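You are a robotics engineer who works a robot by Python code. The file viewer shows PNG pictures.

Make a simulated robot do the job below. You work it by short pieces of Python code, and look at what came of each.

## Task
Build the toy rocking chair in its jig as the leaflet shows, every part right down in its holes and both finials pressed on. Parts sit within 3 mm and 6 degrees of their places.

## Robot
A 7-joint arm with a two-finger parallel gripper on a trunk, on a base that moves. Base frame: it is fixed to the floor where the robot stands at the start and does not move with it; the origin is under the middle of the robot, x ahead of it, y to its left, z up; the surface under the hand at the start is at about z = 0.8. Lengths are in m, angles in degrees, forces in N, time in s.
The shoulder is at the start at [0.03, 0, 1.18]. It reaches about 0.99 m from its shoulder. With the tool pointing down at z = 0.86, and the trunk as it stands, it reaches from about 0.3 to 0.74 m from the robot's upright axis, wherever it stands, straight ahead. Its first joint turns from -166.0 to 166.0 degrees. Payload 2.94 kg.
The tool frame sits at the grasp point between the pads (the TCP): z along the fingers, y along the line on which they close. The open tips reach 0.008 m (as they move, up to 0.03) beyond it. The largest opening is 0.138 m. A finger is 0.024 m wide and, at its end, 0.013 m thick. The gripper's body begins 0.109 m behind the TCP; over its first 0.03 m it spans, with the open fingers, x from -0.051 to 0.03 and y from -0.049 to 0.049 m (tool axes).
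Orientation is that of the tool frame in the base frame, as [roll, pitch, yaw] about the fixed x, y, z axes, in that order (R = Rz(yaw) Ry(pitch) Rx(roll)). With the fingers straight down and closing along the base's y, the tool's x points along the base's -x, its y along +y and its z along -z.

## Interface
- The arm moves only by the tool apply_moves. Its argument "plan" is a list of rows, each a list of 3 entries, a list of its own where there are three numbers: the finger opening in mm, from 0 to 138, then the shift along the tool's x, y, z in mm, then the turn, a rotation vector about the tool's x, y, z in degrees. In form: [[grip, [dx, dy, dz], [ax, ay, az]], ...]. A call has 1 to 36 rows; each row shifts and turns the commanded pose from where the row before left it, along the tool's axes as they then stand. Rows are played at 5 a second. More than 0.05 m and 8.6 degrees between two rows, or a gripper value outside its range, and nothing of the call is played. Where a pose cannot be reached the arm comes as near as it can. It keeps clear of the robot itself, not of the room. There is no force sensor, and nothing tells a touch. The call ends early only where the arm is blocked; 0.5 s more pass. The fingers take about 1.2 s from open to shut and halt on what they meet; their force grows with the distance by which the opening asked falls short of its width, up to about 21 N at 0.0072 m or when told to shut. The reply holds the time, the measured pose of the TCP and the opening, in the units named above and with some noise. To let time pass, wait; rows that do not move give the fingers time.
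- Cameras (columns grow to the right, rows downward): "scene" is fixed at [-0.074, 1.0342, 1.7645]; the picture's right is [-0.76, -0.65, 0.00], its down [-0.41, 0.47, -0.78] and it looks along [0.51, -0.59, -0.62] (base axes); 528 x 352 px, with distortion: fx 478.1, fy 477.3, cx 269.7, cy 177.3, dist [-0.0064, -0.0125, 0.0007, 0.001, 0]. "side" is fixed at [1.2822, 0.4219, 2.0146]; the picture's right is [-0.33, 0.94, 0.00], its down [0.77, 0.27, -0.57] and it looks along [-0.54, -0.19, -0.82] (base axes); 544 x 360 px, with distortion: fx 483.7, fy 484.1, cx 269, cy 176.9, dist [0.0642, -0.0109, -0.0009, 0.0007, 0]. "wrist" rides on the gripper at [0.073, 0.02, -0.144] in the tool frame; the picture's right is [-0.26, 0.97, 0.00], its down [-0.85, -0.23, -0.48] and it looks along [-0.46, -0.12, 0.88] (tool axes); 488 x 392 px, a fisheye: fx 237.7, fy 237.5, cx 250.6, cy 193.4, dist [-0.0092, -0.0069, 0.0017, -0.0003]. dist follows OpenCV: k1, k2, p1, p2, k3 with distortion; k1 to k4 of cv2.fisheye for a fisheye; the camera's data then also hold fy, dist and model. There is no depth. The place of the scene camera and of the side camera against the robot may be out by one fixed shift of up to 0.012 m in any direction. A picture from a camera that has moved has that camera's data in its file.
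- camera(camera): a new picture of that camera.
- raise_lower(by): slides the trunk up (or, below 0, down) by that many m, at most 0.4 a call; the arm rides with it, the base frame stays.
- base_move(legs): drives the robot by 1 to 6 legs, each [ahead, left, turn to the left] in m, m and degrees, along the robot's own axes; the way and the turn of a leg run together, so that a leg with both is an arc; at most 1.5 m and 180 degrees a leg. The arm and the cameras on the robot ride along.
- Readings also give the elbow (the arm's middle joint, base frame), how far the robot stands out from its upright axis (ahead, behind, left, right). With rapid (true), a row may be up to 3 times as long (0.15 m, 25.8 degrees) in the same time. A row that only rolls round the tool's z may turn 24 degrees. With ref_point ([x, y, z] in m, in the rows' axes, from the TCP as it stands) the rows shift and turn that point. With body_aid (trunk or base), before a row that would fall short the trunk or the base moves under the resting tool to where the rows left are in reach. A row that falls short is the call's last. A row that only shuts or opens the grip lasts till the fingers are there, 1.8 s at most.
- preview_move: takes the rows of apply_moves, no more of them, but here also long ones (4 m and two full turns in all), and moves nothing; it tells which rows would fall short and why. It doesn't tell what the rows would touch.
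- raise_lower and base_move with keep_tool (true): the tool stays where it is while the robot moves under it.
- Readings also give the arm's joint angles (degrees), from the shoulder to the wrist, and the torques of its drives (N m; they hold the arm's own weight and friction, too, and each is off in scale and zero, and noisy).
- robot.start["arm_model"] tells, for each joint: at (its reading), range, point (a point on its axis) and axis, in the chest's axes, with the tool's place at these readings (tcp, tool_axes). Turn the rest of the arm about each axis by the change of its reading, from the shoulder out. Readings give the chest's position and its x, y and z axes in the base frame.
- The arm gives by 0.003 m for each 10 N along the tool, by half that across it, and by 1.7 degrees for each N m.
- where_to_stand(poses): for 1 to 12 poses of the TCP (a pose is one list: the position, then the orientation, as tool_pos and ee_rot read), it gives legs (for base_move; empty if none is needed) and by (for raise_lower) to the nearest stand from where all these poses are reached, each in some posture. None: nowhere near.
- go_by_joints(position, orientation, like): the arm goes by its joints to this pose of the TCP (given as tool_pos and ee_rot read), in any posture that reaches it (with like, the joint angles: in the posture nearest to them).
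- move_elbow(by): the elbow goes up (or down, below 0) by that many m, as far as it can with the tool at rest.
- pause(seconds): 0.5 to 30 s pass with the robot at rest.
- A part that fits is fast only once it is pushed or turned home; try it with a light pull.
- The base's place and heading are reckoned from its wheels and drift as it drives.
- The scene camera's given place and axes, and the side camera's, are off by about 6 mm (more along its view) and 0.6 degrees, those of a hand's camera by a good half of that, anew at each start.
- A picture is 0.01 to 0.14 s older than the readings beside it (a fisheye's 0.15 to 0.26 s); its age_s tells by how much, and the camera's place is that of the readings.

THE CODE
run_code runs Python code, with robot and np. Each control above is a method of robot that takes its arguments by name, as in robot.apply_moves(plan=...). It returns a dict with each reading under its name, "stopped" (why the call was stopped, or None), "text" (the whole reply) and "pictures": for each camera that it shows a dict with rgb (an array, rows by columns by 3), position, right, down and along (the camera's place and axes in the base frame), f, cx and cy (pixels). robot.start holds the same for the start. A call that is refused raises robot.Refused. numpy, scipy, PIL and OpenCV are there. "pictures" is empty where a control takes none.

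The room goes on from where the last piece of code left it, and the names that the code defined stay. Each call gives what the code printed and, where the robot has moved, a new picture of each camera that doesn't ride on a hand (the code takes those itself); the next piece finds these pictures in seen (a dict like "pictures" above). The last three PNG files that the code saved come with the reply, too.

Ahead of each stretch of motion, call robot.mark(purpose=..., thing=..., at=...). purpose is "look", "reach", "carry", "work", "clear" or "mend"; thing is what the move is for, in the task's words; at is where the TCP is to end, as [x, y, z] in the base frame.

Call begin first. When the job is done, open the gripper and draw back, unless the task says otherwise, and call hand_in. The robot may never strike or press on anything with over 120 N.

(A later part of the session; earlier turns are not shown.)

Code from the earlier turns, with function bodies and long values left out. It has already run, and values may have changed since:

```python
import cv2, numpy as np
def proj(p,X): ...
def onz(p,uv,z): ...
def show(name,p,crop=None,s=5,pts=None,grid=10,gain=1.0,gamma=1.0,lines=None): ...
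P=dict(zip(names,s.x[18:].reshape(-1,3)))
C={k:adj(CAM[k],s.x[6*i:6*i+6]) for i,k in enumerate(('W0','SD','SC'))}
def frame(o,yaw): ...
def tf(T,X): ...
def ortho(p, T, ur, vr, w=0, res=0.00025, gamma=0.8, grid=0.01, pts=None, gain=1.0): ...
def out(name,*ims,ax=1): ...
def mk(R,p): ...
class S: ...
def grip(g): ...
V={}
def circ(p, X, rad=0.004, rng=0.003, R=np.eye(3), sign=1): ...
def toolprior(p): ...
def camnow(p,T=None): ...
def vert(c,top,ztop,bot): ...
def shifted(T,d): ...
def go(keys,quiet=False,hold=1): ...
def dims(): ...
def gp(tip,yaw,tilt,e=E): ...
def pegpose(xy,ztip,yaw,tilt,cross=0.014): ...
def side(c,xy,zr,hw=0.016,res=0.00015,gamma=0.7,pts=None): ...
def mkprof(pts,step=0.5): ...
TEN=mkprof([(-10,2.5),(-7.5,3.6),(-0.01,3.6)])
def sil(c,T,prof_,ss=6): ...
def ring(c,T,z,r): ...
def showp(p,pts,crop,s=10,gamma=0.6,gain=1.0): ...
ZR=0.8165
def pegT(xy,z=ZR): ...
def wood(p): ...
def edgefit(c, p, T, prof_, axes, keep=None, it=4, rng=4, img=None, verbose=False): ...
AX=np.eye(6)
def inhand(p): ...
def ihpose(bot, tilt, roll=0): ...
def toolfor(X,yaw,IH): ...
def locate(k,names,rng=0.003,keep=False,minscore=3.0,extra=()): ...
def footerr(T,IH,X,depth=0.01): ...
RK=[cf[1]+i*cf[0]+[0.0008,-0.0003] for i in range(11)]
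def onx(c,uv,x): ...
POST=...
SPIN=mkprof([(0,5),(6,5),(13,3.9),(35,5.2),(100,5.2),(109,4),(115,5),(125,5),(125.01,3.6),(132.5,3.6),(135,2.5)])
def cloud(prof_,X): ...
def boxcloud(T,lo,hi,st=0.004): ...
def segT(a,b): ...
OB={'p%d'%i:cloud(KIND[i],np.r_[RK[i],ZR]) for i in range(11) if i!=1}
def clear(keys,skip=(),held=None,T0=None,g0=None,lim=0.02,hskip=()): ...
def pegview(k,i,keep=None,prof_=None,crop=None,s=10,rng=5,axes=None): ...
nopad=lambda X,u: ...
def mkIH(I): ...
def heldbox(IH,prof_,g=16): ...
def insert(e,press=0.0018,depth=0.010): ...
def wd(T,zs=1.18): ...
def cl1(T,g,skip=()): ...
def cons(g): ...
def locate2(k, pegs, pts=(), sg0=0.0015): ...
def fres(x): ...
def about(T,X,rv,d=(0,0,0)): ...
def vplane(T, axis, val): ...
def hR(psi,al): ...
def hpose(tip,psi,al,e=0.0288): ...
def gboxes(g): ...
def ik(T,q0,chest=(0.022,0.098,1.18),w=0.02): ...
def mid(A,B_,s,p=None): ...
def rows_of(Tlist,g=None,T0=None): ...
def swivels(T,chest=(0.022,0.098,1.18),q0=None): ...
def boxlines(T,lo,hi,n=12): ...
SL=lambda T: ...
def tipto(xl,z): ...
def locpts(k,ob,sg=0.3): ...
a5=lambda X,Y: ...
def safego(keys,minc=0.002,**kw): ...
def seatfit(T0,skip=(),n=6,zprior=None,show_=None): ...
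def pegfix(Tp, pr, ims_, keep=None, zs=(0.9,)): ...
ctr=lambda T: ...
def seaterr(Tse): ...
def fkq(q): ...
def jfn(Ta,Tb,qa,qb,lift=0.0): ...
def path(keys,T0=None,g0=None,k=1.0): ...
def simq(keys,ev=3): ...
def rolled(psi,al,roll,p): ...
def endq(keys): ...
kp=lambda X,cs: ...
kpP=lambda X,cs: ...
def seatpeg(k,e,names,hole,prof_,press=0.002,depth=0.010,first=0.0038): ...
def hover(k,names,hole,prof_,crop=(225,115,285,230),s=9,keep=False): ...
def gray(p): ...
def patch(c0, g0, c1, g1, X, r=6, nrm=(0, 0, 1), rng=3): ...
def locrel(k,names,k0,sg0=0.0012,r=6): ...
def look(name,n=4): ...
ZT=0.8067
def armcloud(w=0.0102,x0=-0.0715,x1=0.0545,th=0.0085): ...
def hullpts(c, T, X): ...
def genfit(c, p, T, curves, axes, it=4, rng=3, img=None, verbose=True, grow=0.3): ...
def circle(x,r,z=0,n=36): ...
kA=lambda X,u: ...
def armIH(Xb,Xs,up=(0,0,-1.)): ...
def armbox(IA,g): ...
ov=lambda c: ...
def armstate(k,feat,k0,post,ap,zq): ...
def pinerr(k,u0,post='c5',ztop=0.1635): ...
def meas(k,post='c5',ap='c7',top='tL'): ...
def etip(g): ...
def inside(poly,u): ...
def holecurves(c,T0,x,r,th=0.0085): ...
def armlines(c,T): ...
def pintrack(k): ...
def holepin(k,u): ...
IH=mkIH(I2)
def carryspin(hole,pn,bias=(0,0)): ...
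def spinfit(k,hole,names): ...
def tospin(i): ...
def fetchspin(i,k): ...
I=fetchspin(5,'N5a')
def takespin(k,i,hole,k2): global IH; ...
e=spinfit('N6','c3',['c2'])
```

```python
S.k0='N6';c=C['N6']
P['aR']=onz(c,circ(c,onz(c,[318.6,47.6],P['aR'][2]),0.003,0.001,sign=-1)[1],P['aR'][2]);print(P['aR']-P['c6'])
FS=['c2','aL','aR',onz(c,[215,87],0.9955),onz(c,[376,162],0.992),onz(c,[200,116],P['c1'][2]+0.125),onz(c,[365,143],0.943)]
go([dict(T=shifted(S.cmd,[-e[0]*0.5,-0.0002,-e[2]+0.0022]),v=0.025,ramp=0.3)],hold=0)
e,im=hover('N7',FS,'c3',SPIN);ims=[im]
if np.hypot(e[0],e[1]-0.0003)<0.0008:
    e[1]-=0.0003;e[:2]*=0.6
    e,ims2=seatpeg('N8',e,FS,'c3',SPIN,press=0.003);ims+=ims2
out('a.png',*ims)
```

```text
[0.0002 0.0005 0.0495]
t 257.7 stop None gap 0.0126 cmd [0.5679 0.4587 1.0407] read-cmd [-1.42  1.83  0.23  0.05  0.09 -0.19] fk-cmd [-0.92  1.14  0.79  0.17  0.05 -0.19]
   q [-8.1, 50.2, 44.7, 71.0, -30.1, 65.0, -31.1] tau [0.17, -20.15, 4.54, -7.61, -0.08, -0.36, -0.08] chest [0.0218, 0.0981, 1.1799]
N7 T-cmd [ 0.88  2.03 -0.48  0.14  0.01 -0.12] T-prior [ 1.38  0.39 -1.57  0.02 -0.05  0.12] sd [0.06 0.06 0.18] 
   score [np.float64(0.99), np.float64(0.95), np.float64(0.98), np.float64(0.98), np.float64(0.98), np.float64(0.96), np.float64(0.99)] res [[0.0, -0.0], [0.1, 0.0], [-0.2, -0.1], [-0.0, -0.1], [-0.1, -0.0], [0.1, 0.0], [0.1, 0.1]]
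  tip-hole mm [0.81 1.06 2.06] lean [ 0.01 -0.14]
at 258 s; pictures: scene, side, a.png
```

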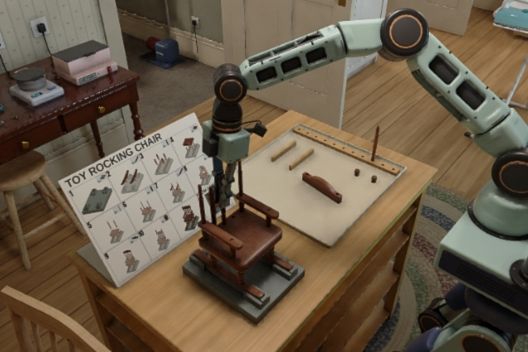

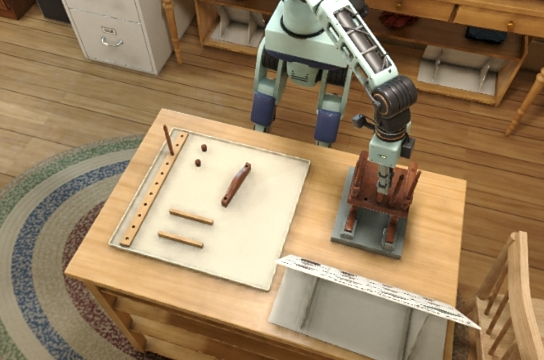

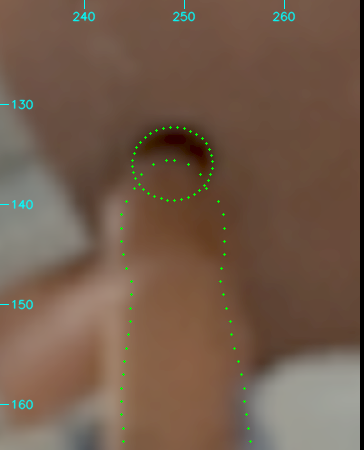

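```python
go([dict(T=shifted(S.cmd,[-0.0007,-0.0007,-0.0008]),D=0.1,ramp=0.2)],hold=0,quiet=True)
e=np.array([0,0,e[2]-0.0008])
e,ims=seatpeg('N8',e,FS,'c3',SPIN,press=0.0035,first=0.0045);out('a.png',*ims)
```

```text
t 259.4 stop None gap 0.0126 cmd [0.5672 0.458  1.0341] read-cmd [ 0.28  1.03  1.79  0.33 -0.05 -0.2 ] fk-cmd [ 0.3   0.74  1.94  0.3  -0.04 -0.23]
   q [-7.9, 50.4, 44.5, 71.6, -30.2, 64.1, -31.1] tau [-0.39, -18.65, 4.1, -7.5, -0.25, -0.13, -0.05] chest [0.0217, 0.0981, 1.1799]
N8a T-cmd [ 1.22  1.94 -0.23  0.32  0.    0.02] T-prior [ 0.58  0.63 -2.58 -0.05  0.    0.27] sd [0.08 0.08 0.16] 
   score [np.float64(0.99), np.float64(0.96), np.float64(0.98), np.float64(0.98), np.float64(0.97), np.float64(0.8), np.float64(0.97)] res [[0.0, 0.1], [0.0, 0.0], [-0.0, -0.0], [0.0, -0.0], [-0.1, -0.0], [0.1, -0.0]]
  tip-hole mm [ 0.45  0.55 -4.25] lean [ 0.   -0.32]
t 260.2 stop None gap 0.0126 cmd [0.567  0.4576 1.0249] read-cmd [-0.15  2.56  2.84  0.13 -0.02 -0.2 ] fk-cmd [-0.72  2.11  3.29  0.23 -0.02 -0.17]
   q [-8.1, 50.8, 44.2, 72.2, -30.5, 63.2, -30.8] tau [0.06, -18.5, 4.4, -6.91, 0.01, -0.06, -0.06] chest [0.0218, 0.0981, 1.1799]
N8b T-cmd [ 1.43  1.67  1.78  0.27 -0.   -0.04] T-prior [ 1.85 -0.79 -1.45  0.04  0.08  0.25] sd [0.08 0.08 0.17] 
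   score [np.float64(0.99), np.float64(0.97), np.float64(0.97), np.float64(0.98), np.float64(0.8), np.float64(0.82), np.float64(0.99)] res [[0.1, 0.1], [-0.0, 0.1], [-0.1, -0.0], [-0.0, -0.0], [0.1, -0.1]]
  tip-hole mm [  0.41  -0.12 -11.49] lean [-0.   -0.27]
at 260 s; pictures: scene, side, a.png
```

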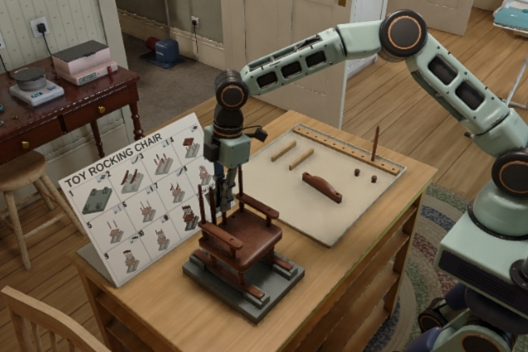

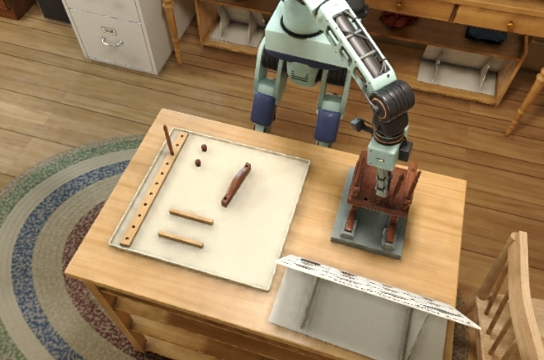

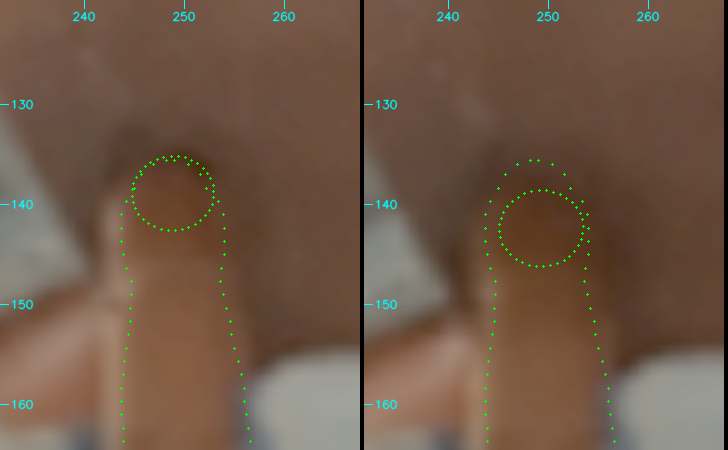

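```python
ch=inhand(V['N6']);Xt=tf(IH,[0,0,0.125]);u,s_=patch(ch,gray(V['N6']),ch,gray(V['N8b']),Xt+[0.004,0,0],r=5,nrm=(1,0,-1));d=u-proj(ch,Xt+[0.004,0,0]);print('top shift px',d,s_)
out('b.png',*[show(None,V[k],(235,215,275,260),10,gamma=0.45) for k in ('N6','N8a','N8b')])
assert np.abs(d).max()<1.5
OB['sp3']=cloud(SPIN,P['c3'])
I=fetchspin(2,'N9a')
```

```text
top shift px [-0.9688 -1.5938] 0.9760957729747469
Traceback (most recent call last):
  File "code178", line 3, in <module>
    assert np.abs(d).max()<1.5
           ^^^^^^^^^^^^^^^^^^^
AssertionError
at 260 s; pictures: b.png
```

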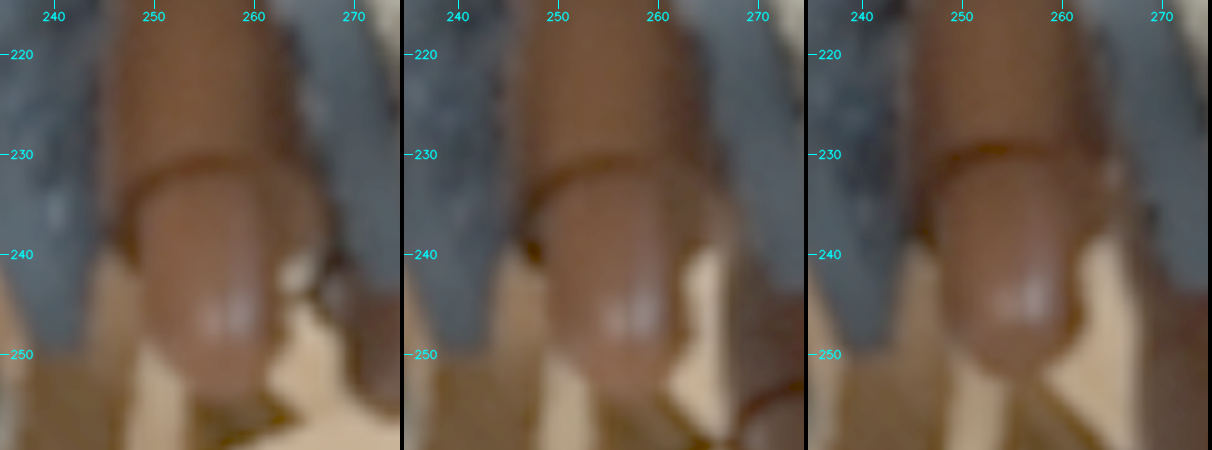

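```python
OB['sp3']=cloud(SPIN,P['c3'])
I=fetchspin(2,'N9a')
```

```text
28 rows; clear mm (row, box): {'postR': (20.0, 7, 13), 'armL': (36.7, 0, 5), 'sp4': (15.7, 2, 5), 'sp3': (8.0, 0, 13), 'p2': (8.8, 24, 5)} 
t 261.0 stop None gap 0.028 cmd [0.567  0.4576 1.0249] read-cmd [-1.15  0.86  2.44 -0.15  0.12 -0.29] fk-cmd [-0.55  0.14  1.57 -0.01  0.11 -0.28]
   q [-8.1, 50.9, 44.0, 72.2, -30.5, 63.3, -30.8] tau [-0.08, -19.93, 5.19, -7.57, 0.0, -0.3, -0.11] chest [0.0217, 0.098, 1.1799]
28 rows; clear mm (row, box): {'sp4': (15.7, 2, 5), 'sp3': (8.0, 0, 13), 'postR': (20.0, 7, 13), 'p2': (8.8, 24, 5)} every row is in reach
t 267.6 stop None gap 0.028 cmd [ 0.5204 -0.1701  0.8988] read-cmd [-2.56  2.62  0.56  0.    0.2  -0.  ] fk-cmd [-3.15  2.11  1.25  0.08  0.2  -0.02]
   q [45.6, 44.0, 19.3, 99.1, -17.9, 34.9, -17.7] tau [-0.43, -18.19, 2.09, -6.5, -0.08, -0.3, -0.07] chest [0.0217, 0.0981, 1.1798]
  n 336 / 343 rms 0.26 grow px 0.52
peg-RK [0.2 0.8] foot in tool [ 7.4 -1.1 83.4]
at 268 s; pictures: scene, side, a.png
```

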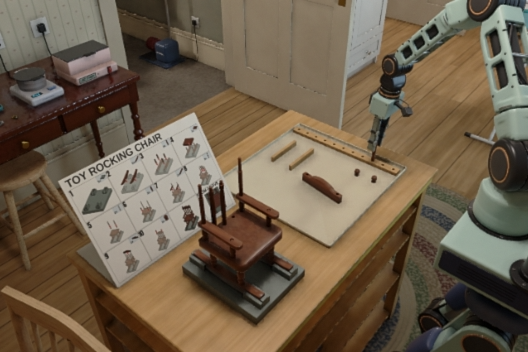

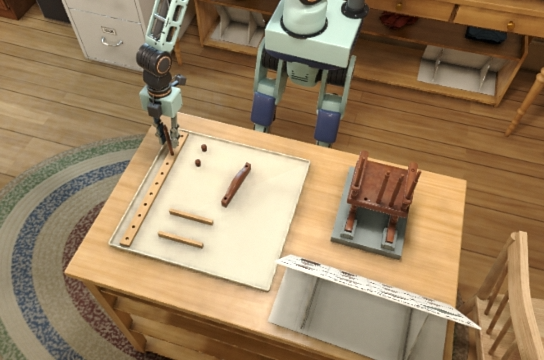

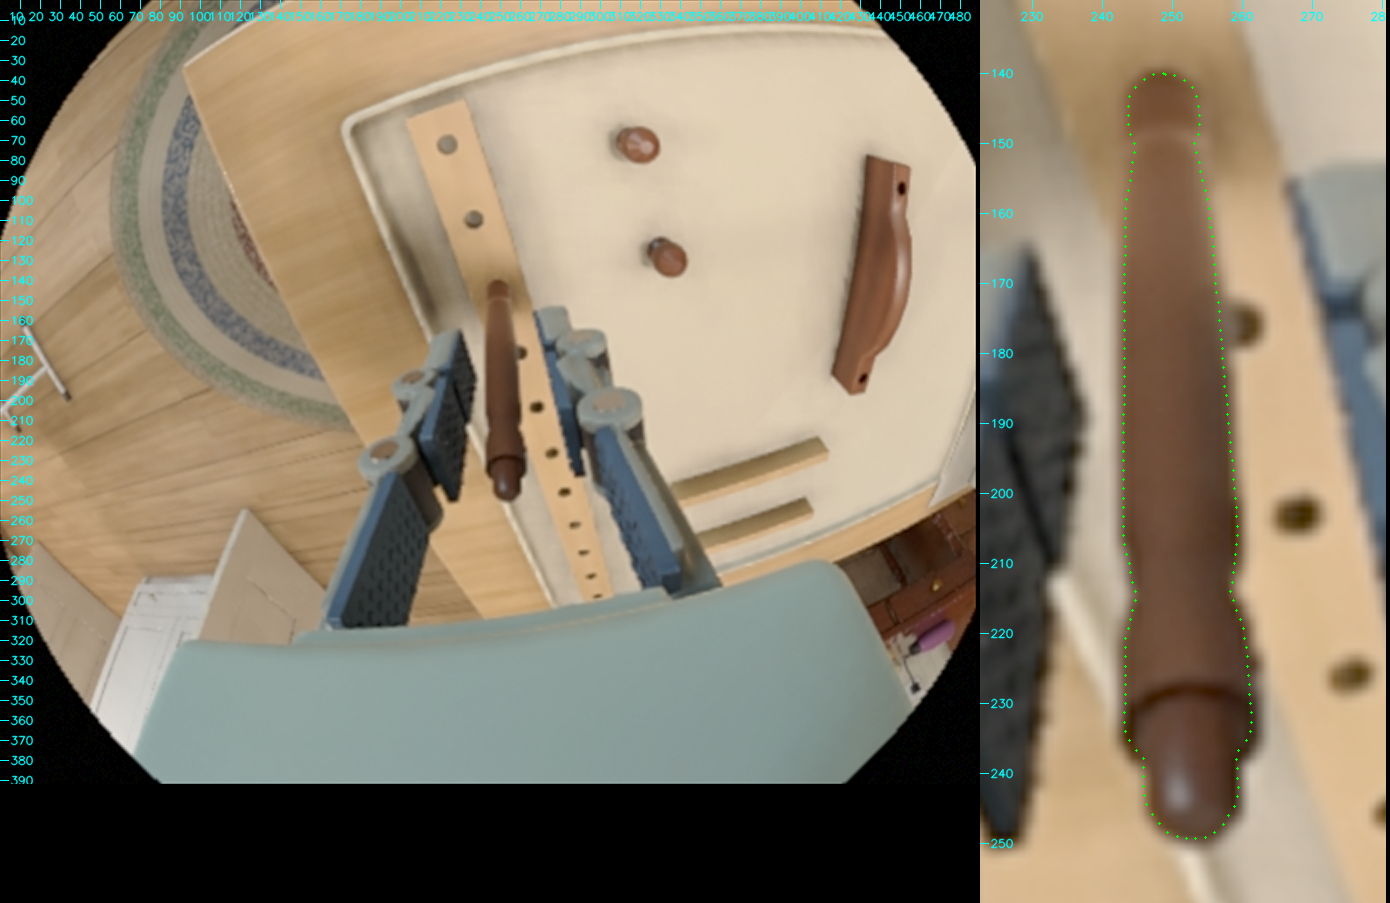

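```python
grip(0);assert 0.011<S.r['finger_gap']<0.014
k='N9b';i=2
p=look(k);ch=inhand(p);c=C[k]=camnow(p)
Tp_,pt=edgefit(c,p,pegT(RK[i]),SPIN,AX[:2],keep=lambda X,cs:(X[:,2]<0.04),rng=3,verbose=True)
I2=np.linalg.inv(toolprior(p))@Tp_;print(np.round(I2[:3,3]*1000,1),np.round(I[:3,3]*1000,1))
IH=mkIH(I2);IH[[0,2],3]=(I2[[0,2],3]+I[[0,2],3])/2;IH[1,3]=-0.0001
out('a.png',showp(p,[sil(ch,IH,SPIN)[::8]],(225,125,285,260),7,gamma=0.5))
OB.pop('p2',None)
OB['postR']=cloud(POST,P['c1']+[-0.001,0.001,0])
Th=toolfor(P['c2']+[-0.0003,-0.0015,0.019],82,IH)
T1=shifted(S.cmd,[0,0,0.03]);Tv=shifted(Th,[0.062,0.002,0.015])
keys=[dict(T=T1,v=0.06,ramp=0.3),dict(T=shifted(T1,[0,0,Tv[2,3]-T1[2,3]]),v=0.2,ov=0.3),dict(T=Tv,v=0.24,ov=0.9,ramp=0.6),dict(T=shifted(Th,[0,0,0.012]),v=0.1,ov=0.3,ramp=0.5),dict(T=Th,v=0.05,ov=0.35,ramp=0.4)]
b=clear(keys,held=heldbox(IH,SPIN,12),skip=('table','rack'),lim=0.04)
```

```text
t 268.4 stop None gap 0.0125 cmd [ 0.5204 -0.1701  0.8988] read-cmd [-2.56  2.62  0.56  0.    0.2  -0.  ] fk-cmd [-3.63  1.29  1.07  0.04  0.25 -0.09]
   q [45.6, 44.0, 19.2, 99.1, -17.9, 34.9, -17.7] tau [-0.38, -17.89, 2.38, -7.04, -0.09, -0.2, -0.12] chest [0.0218, 0.0981, 1.1798]
  n 73 / 73 rms 0.27 grow px 0.34
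[ 7.3 -0.8 83.4] [ 7.4 -1.1 83.4]
28 rows; clear mm (row, box): {'postR': (6.0, 27, 16), 'armR': (12.4, 25, 22), 'sp3': (11.8, 23, 6), 'seat': (6.8, 27, 21), 'legFR': (27.3, 27, 21)} every row is in reach
at 268 s; pictures: scene, side, a.png
```

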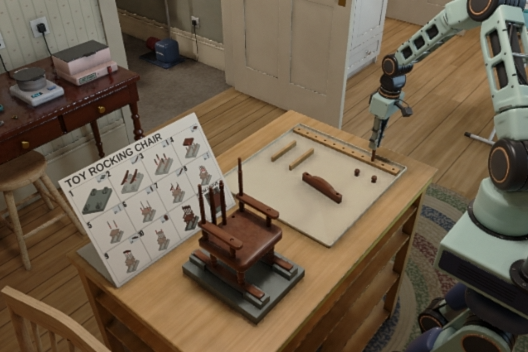

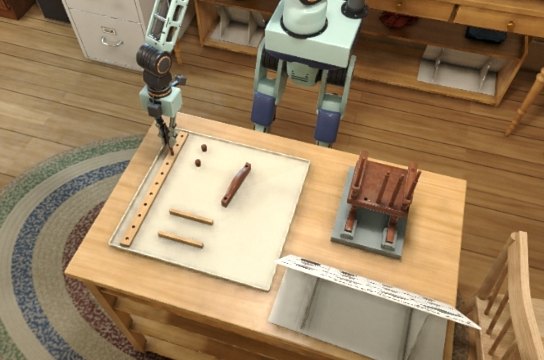

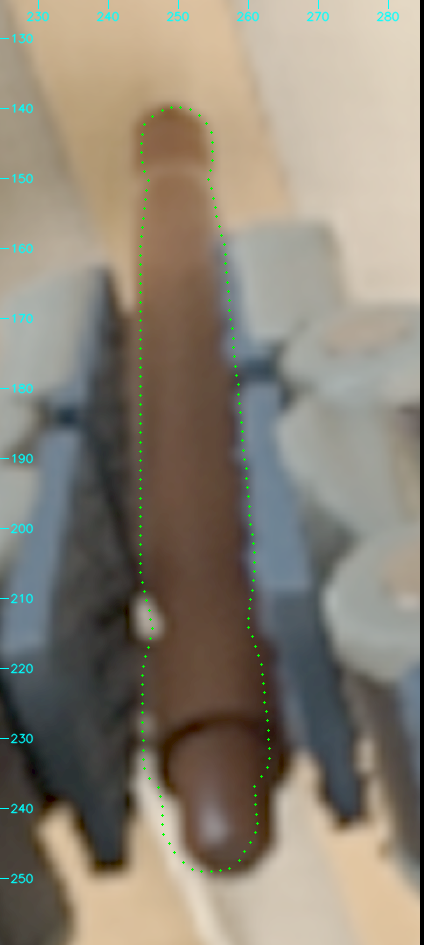

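```python
IH[1,3]=-0.0003
Th=toolfor(P['c2']+[-0.0003,-0.0012,0.019],86,IH);Tv=shifted(Th,[0.062,0.004,0.015])
keys=[dict(T=T1,v=0.06,ramp=0.3),dict(T=shifted(T1,[0,0,Tv[2,3]-T1[2,3]]),v=0.2,ov=0.3),dict(T=Tv,v=0.24,ov=0.9,ramp=0.6),dict(T=shifted(Th,[0,0.001,0.012]),v=0.1,ov=0.25,ramp=0.5),dict(T=Th,v=0.05,ov=0.35,ramp=0.4)]
robot.mark(purpose='carry',thing='spindle',at=[float(x) for x in toolfor(P['c2'],86,IH)[:3,3]])
safego(keys,held=heldbox(IH,SPIN,12),minc=0.005,skip=('table','rack'),lim=0.04)
p=look('N10');ch=inhand(p);c=camnow(p)
out('a.png',showp(p,ov(c)+[sil(ch,IH,np.r_[TEN,SPIN])[::12]],(160,50,400,270),5,gamma=0.7))
```

```text
28 rows; clear mm (row, box): {'postR': (7.6, 27, 16), 'armR': (13.2, 27, 22), 'sp3': (11.4, 23, 5), 'seat': (6.8, 27, 21), 'legFR': (27.3, 27, 21)} every row is in reach
t 274.4 stop None gap 0.0125 cmd [0.5687 0.4262 1.0487] read-cmd [-1.54  1.43  1.32  0.06 -0.1  -0.01] fk-cmd [-1.28  1.95  0.79  0.06  0.06 -0.  ]
   q [-5.3, 48.5, 45.2, 72.7, -30.2, 67.4, -36.7] tau [-0.59, -19.4, 4.51, -7.66, -0.11, -0.28, -0.09] chest [0.0218, 0.0982, 1.18]
at 274 s; pictures: scene, side, a.png
```

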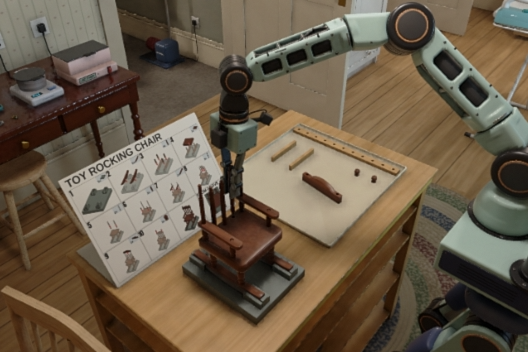

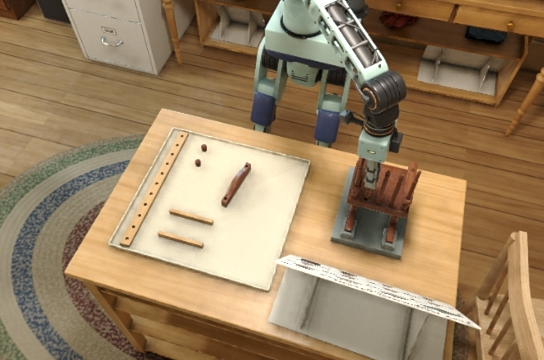

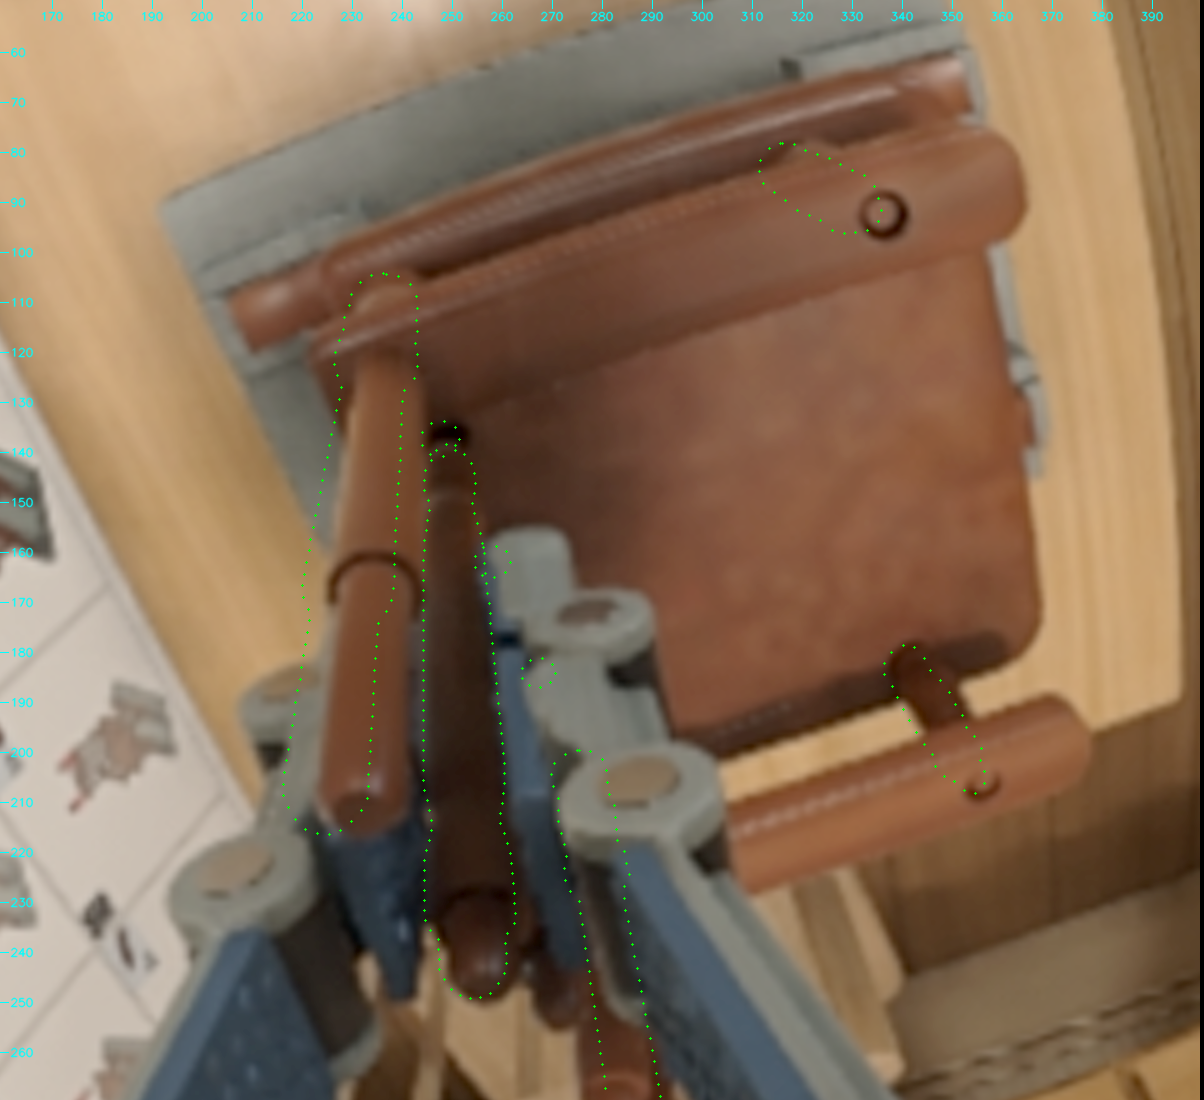

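```python
c6_=C['N6'];g0=gray(V['N6']);g1=gray(p)
pts={'aL':P['aL'],'aR':P['aR'],'armLend':onz(c6_,[376,162],0.992),'seatFL':onz(c6_,[365,143],0.943),'jigRB':onz(c6_,[178,73],0.828),'apLfoot':P['c7']+[0,0,0.003],'armRend':onz(c6_,[348,38],0.992),'rockRB':onz(c6_,[193,89],0.845)}
ob=[]
for n,X in pts.items():
    u,s_=patch(c6_,g0,c,g1,X,6,rng=6);print(n,np.round(u-proj(c,X),2),round(s_,2));P['_'+n]=X
    if s_>0.8 and n not in('aR','armRend'): ob.append(('_'+n,u))
T=locpts('N10',ob);c=C['N10']
print('aR now',np.round((onz(c,[336.4,92.3],P['aR'][2])-P['c6'])*1000,1))
for k,u in (('N10',[231.2,210.6]),('N6',[186.5,161.5]),('N2',[136.7,85.0])): print(k,'post top',np.round((onz(C[k],u,P['tR'][2])-P['tR'])*1000,1))
e=footerr(T,IH,P['c2'])
out('a.png',showp(p,[sil(ch,IH,np.r_[TEN,SPIN])[::8],ring(c,frame(P['c2'],0),0,0.0041)[::2]],(232,120,268,165),18,gamma=0.5),show(None,p,(215,190,255,230),14,gamma=0.6),show(None,V['N6'],(165,140,205,180),14,gamma=0.6))
```

```text
aL [2.16 0.22] 0.94
aR [ 3.38 -0.12] 0.98
armLend [ 0.56 -1.62] 0.7
seatFL [1.72 0.22] 0.99
jigRB [ 2.28 -2.59] 0.62
apLfoot [1.66 0.22] 0.67
armRend [3.25 0.03] 0.98
rockRB [ 1.09 -0.38] 0.87
N10 T-cmd [ 0.77  1.75 -0.14  0.08 -0.01 -0.08] T-prior [ 1.94  0.04 -1.33 -0.   -0.03  0.01] res [[-0.1, 0.0], [0.0, -0.1], [0.0, 0.1]]
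aR now [-0.8  0.7 49.5]
N10 post top [-1.5 -0.5  0. ]
N6 post top [-2.  1.  0.]
N2 post top [-1.   0.8  0. ]
  tip-hole mm [0.49 0.67 8.86] lean [-0.01 -0.08]
at 274 s; pictures: a.png
```

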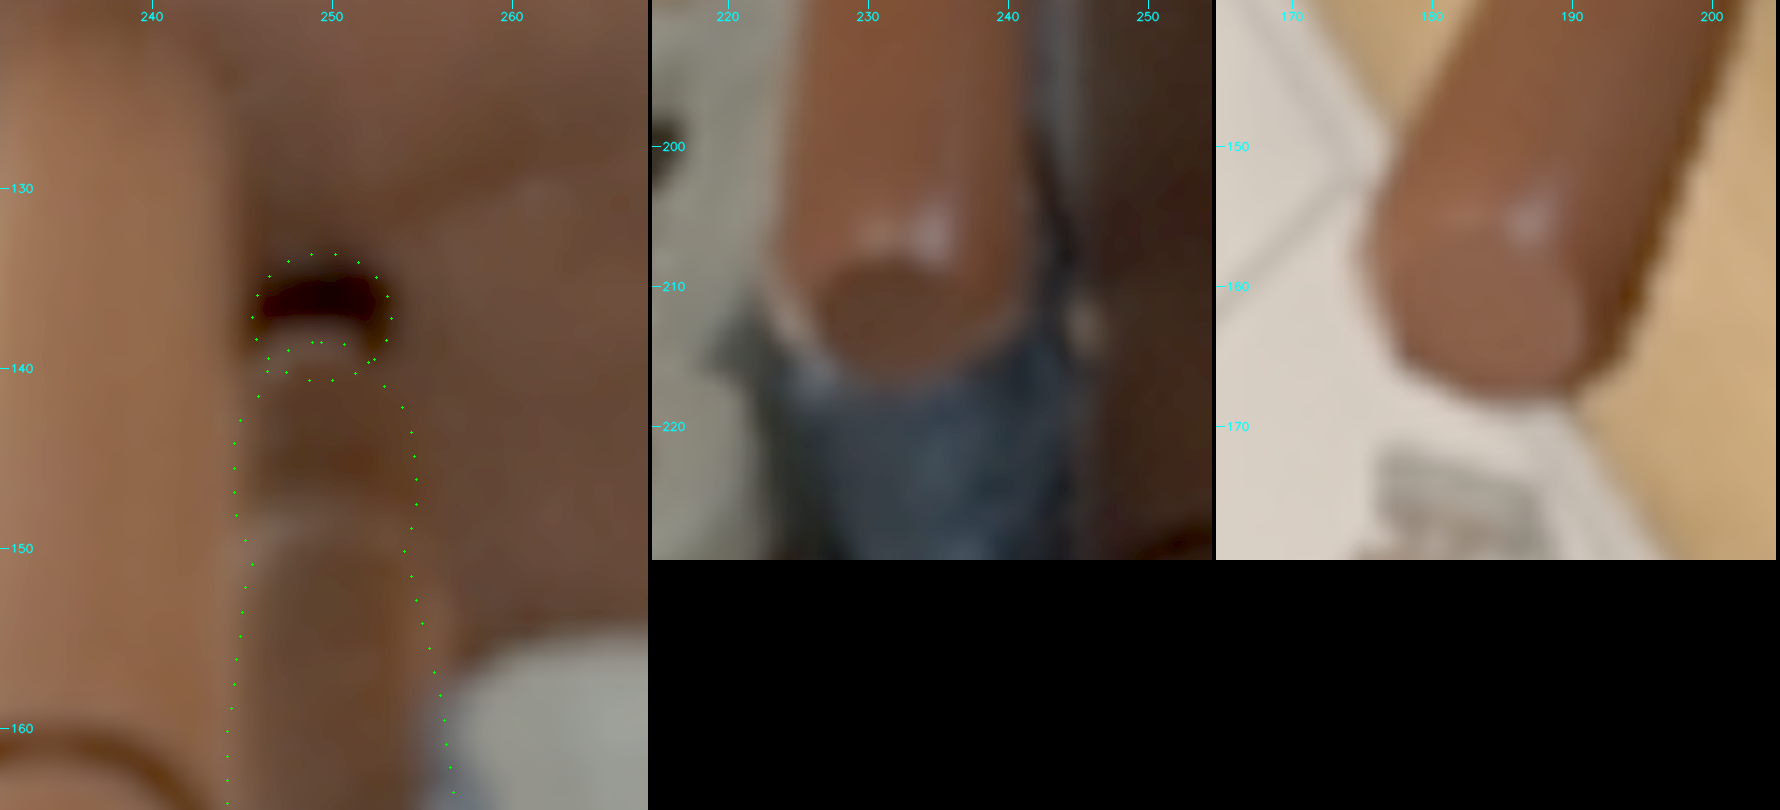

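```python
S.k0='N10';c=C['N10']
FS=['aL',onz(c,[336.4,92.3],P['aR'][2]),onz(c,[375,193],0.992),onz(c,[234,161],P['c1'][2]+0.125),onz(c,[366,176],0.943),onz(c,[193,91],0.828),onz(c,[362,84],0.992),onz(c,[207,111],0.845)]
go([dict(T=shifted(S.cmd,[-0.0006,-0.0006,-e[2]+0.0018]),v=0.025,ramp=0.3)],hold=0)
e,im=hover('N11',FS,'c2',SPIN);ims=[im]
if np.hypot(e[0],e[1]-0.0002)<0.0008:
    e[1]-=0.0002;e[:2]*=0.7
    e,ims2=seatpeg('N12',e,FS,'c2',SPIN,press=0.0037,first=0.0045);ims+=ims2
out('a.png',*ims)
```

```text
t 275.3 stop None gap 0.0125 cmd [0.5681 0.4256 1.0416] read-cmd [ 0.06  1.53  1.68  0.16 -0.11 -0.01] fk-cmd [-0.93  1.38  1.56  0.08  0.06 -0.15]
   q [-5.2, 48.7, 44.9, 73.4, -30.3, 66.5, -36.5] tau [0.28, -19.4, 4.79, -7.85, 0.01, -0.18, -0.11] chest [0.0218, 0.0981, 1.18]
N11 T-cmd [ 0.99  2.69  1.54  0.09 -0.07 -0.08] T-prior [ 0.92  0.67 -0.81 -0.06 -0.02  0.01] sd [0.05 0.08 0.15] 
   score [np.float64(0.96), np.float64(0.99), np.float64(0.93), np.float64(0.97), np.float64(0.98), np.float64(0.98), np.float64(0.99), np.float64(0.96)] res [[-0.0, -0.1], [-0.0, 0.0], [0.6, 0.7], [0.1, 0.0], [-0.1, 0.1], [-0.0, 0.0], [-0.2, -0.1], [-0.0, -0.2]]
  tip-hole mm [0.2  1.04 3.48] lean [-0.07 -0.09]
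at 275 s; pictures: scene, side, a.png
```

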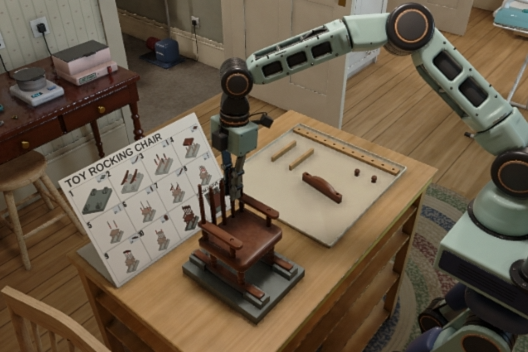

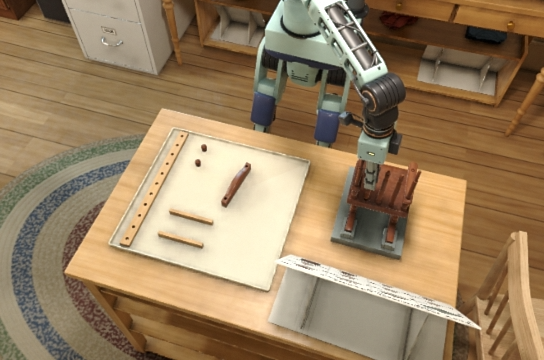

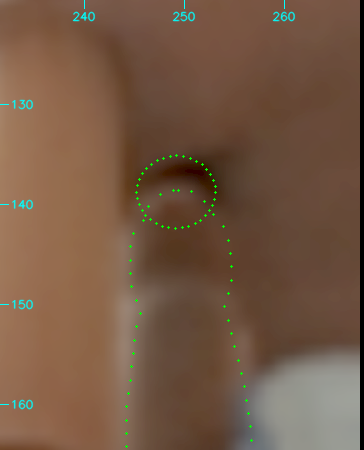

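```python
e=np.array([0.0002,0.0011,e[2]])
e,ims=seatpeg('N12',e,FS,'c2',SPIN,press=0.003,first=0.0045);out('a.png',*ims,*[show(None,V[k],(235,215,275,260),8,gamma=0.45) for k in ('N10','N12b') if k in V])
```

```text
t 276.5 stop None gap 0.0125 cmd [0.5679 0.4245 1.0336] read-cmd [ 0.26  1.43  0.76  0.16 -0.11 -0.01] fk-cmd [-0.88  1.62  2.12  0.19  0.02 -0.06]
   q [-5.0, 49.0, 44.7, 74.2, -30.5, 65.4, -36.5] tau [-0.39, -18.65, 4.53, -7.99, -0.18, -0.04, -0.06] chest [0.0218, 0.0982, 1.18]
N12a T-cmd [ 0.49  1.55  0.78  0.12 -0.14 -0.02] T-prior [ 0.47 -0.25 -1.09 -0.14 -0.11  0.05] sd [0.05 0.09 0.17] 
   score [np.float64(0.99), np.float64(0.99), np.float64(0.46), np.float64(0.98), np.float64(0.97), np.float64(0.94), np.float64(0.99), np.float64(0.93)] res [[0.2, -0.1], [-0.1, 0.0], [0.1, 0.0], [-0.0, 0.6], [-0.3, 0.0], [-0.1, -0.1], [0.1, -0.5]]
  tip-hole mm [-0.39 -1.16 -5.26] lean [-0.14 -0.12]
CHECK
at 277 s; pictures: scene, side, a.png
```

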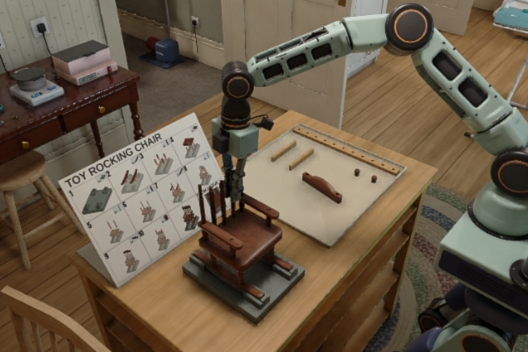

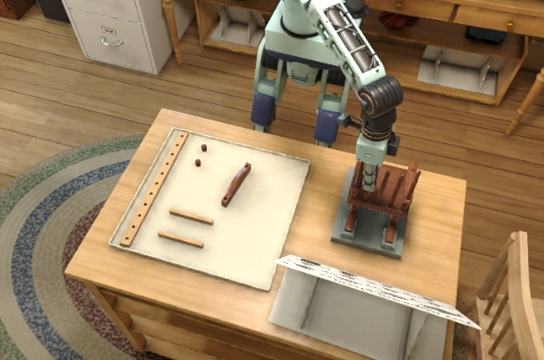

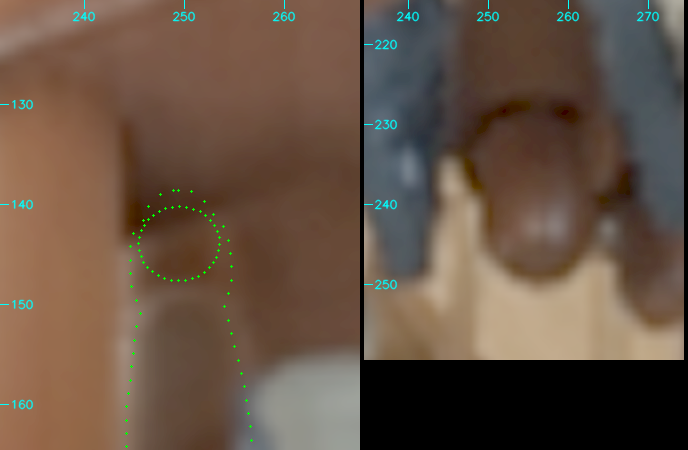

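```python
def topshift(k0,k):
    ch=inhand(V[k0]);Xt=tf(IH,[0,0,0.125])+[0.004,0,0];u,s_=patch(ch,gray(V[k0]),ch,gray(V[k]),Xt,r=5,nrm=(1,0,-1),rng=6);d=u-proj(ch,Xt);print('top shift px',d,s_);return d
topshift('N10','N12a')
out('a.png',*[show(None,V[k],(230,125,280,260),7,gamma=0.45) for k in ('N10','N11','N12a')])
```

```text
top shift px [-0.7188 -1.9062] 0.9448864187676137
at 277 s; pictures: a.png
```

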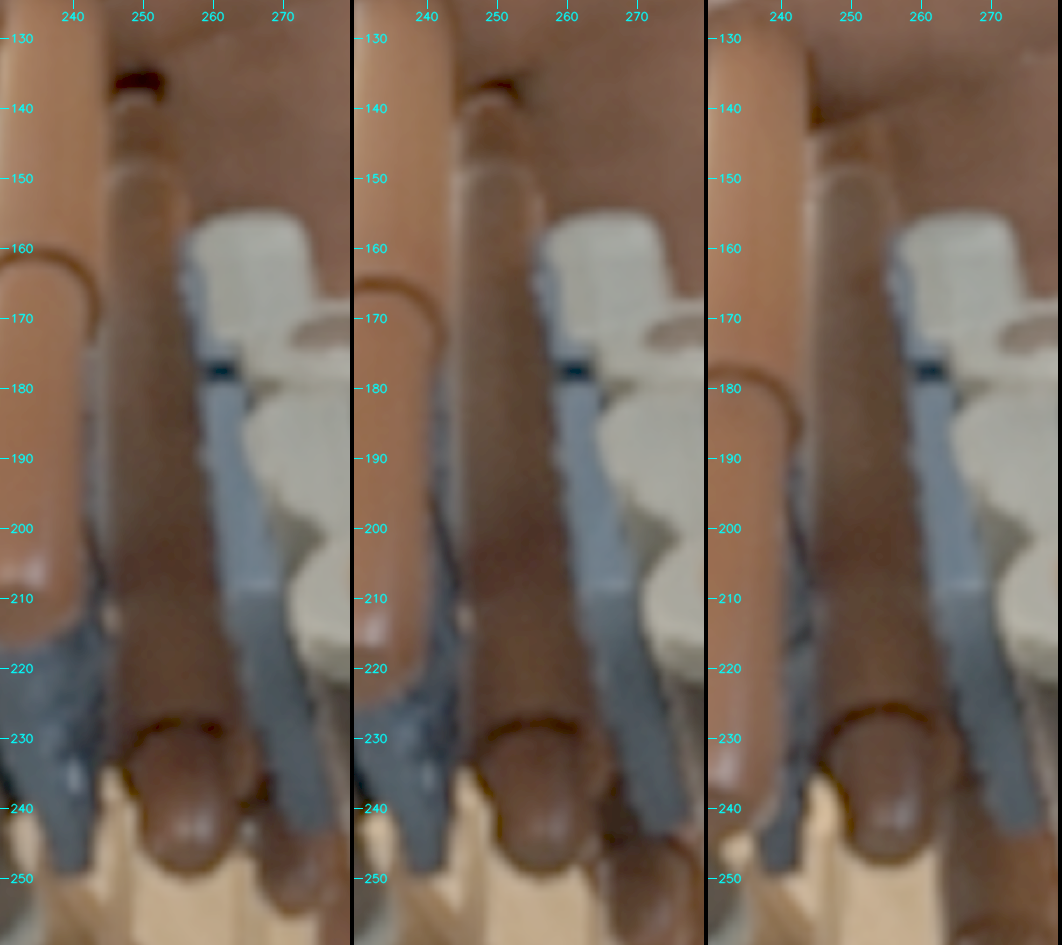

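```python
go([dict(T=shifted(S.cmd,[0.0003,0.001,-0.0078]),v=0.02,ramp=0.3)],hold=0)
e,im=hover('N12b',FS,'c2',SPIN);topshift('N10','N12b')
# the rail: shape and place from earlier wrist views
Tr=segT(P['rail1'],P['rail2']);print(np.round(Tr,4),P['rail1'],P['rail2'])
ims=[]
for k in ('R1','N9a','A5a'):
    c=dict(C.get(k) or camnow(V[k]));c['rgb']=V[k]['rgb']
    ims.append(np.concatenate([ortho(c,Tr,(-0.09,0.09),(-0.025,0.025),0,res=0.00025),ortho(c,Tr@mk(np.array([[1,0,0],[0,0,1],[0,-1,0.]]).T,[0,-0.0075,0]),(-0.09,0.09),(-0.03,0.02),0,res=0.00025)],1))
out('a.png',*ims,ax=0)
```

```text
t 277.7 stop None gap 0.0125 cmd [0.5682 0.4255 1.0258] read-cmd [ 0.06  1.33  2.46  0.05 -0.2  -0.02] fk-cmd [-1.02  1.35  3.02  0.11 -0.03 -0.16]
   q [-5.3, 49.5, 44.3, 74.4, -30.8, 64.7, -36.2] tau [-0.86, -17.68, 4.38, -7.1, 0.01, -0.12, -0.14] chest [0.0216, 0.098, 1.18]
N12b T-cmd [-0.    1.94  1.71  0.06 -0.2  -0.08] T-prior [ 0.2   0.33 -1.82 -0.06 -0.12  0.07] sd [0.05 0.1  0.18] 
   score [np.float64(0.97), np.float64(0.99), np.float64(0.55), np.float64(0.96), np.float64(0.98), np.float64(0.92), np.float64(0.99), np.float64(0.94)] res [[0.0, -0.0], [0.1, -0.0], [0.0, 0.1], [-0.1, 0.3], [-0.2, 0.2], [-0.1, -0.2], [0.3, -0.4]]
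  tip-hole mm [ -0.48   0.14 -12.13] lean [-0.2  -0.06]
top shift px [-1.     -1.1875] 0.9515464072015923
[[ 0.9916  0.129   0.      0.5599]
 [-0.129   0.9916 -0.      0.0588]
 [-0.      0.      1.      0.8327]
 [ 0.      0.      0.      1.    ]] [0.4964 0.0671 0.8327] [0.6235 0.0506 0.8327]
at 278 s; pictures: scene, side, a.png
```

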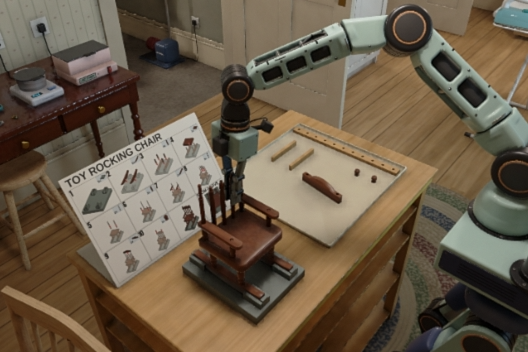

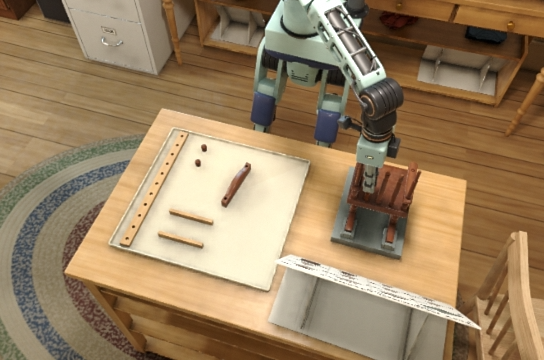

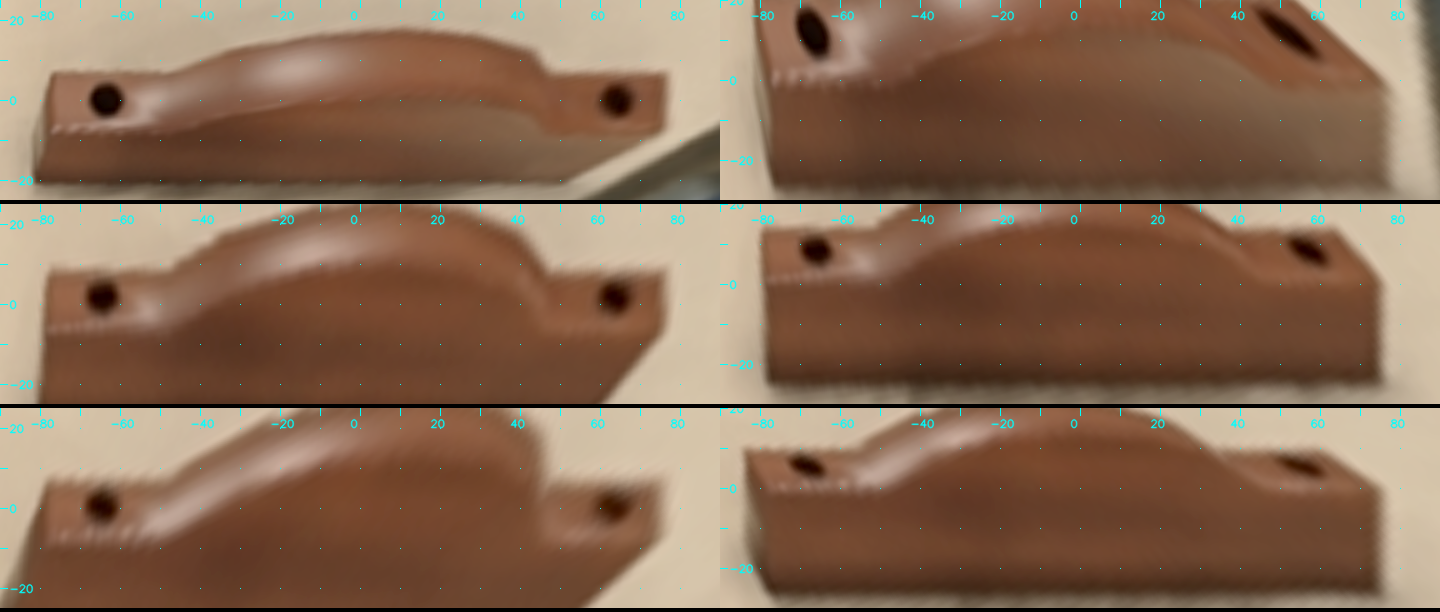

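```python
OB['sp2']=cloud(SPIN,P['c2'])
yr=np.degrees(np.arctan2(Tr[1,0],Tr[0,0]))
Tg=gp(np.r_[Tr[:2,3]+[0.0015,-0.0008],ZT+0.005],yr,0,0.0285);Tu=shifted(Tg,[0,0,0.06])
Tb=shifted(S.cmd,[0,0,0.135]);Tx=Tu.copy();Tx[2,3]=Tb[2,3]
D=max(np.linalg.norm(Tx[:3,3]-Tb[:3,3])/0.24,93/41)+0.6
keys=[dict(T=Tb,v=0.15,ramp=0.4),dict(T=Tx,v=0.24,w=41,ov=0.3,ramp=0.6,g=32),dict(T=Tu,v=0.2,ramp=0.6,ov=D-1.1),dict(T=Tg,v=0.1,ov=0.5,ramp=0.5)]
b=clear(keys,T0=S.cmd,g0=28,lim=0.04);assert min(v[0] for v in b.values())>0.004
robot.mark(purpose='clear',thing='spindle',at=[float(x) for x in Tb[:3,3]])
grip(28)
robot.mark(purpose='reach',thing='top rail',at=[float(x) for x in Tg[:3,3]])
safego(keys,minc=0.004)
p=look('T1');c=C['T1']=camnow(p)
def raillines(c,T,h=0.026): 
    L=[proj(c,tf(T,circle(x,0.0041,z)))[::3] for x in (-0.064,0.064) for z in (0,-h)]
    L+=[proj(c,tf(T,np.array([[x,y,z] for x in np.linspace(-0.077,0.077,40) for y in (-0.0075,0.0075) for z in (0,-h)])))]
    return L
out('a.png',showp(p,raillines(c,Tr),(200,50,310,270),5,gamma=0.6),show(None,p,None,2,gamma=0.7))
```

```text
24 rows; clear mm (row, box): {'postR': (10.9, 0, 13), 'armR': (10.1, 0, 13), 'sp3': (18.2, 2, 5), 'sp2': (7.8, 0, 13), 'rail': (7.5, 20, 5), 'table': (4.8, 23, 5)} 
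t 278.2 stop None gap 0.0281 cmd [0.5682 0.4255 1.0258] read-cmd [-1.74  2.23  1.46  0.06 -0.1  -0.01] fk-cmd [-0.95  1.43  2.78  0.11 -0.02 -0.16]
   q [-5.3, 49.5, 44.3, 74.4, -30.8, 64.7, -36.2] tau [-0.05, -18.99, 4.64, -7.67, -0.02, -0.2, -0.14] chest [0.0217, 0.0981, 1.1799]
24 rows; clear mm (row, box): {'postR': (10.9, 0, 13), 'armR': (10.1, 0, 13), 'sp3': (18.2, 2, 5), 'sp2': (7.8, 0, 13), 'rail': (7.5, 20, 5), 'table': (4.8, 23, 5)} every row is in reach
t 283.4 stop None gap 0.0325 cmd [0.5614 0.058  0.8402] read-cmd [-1.74  1.57 -0.4   0.01  0.1  -0.19] fk-cmd [-1.48  1.64  1.07 -0.04 -0.07 -0.19]
   q [16.1, 50.1, 15.8, 98.9, -22.0, 34.0, 20.2] tau [-0.75, -18.35, 1.76, -5.9, -0.22, -0.11, -0.07] chest [0.0218, 0.0981, 1.1798]
at 283 s; pictures: scene, side, a.png
```

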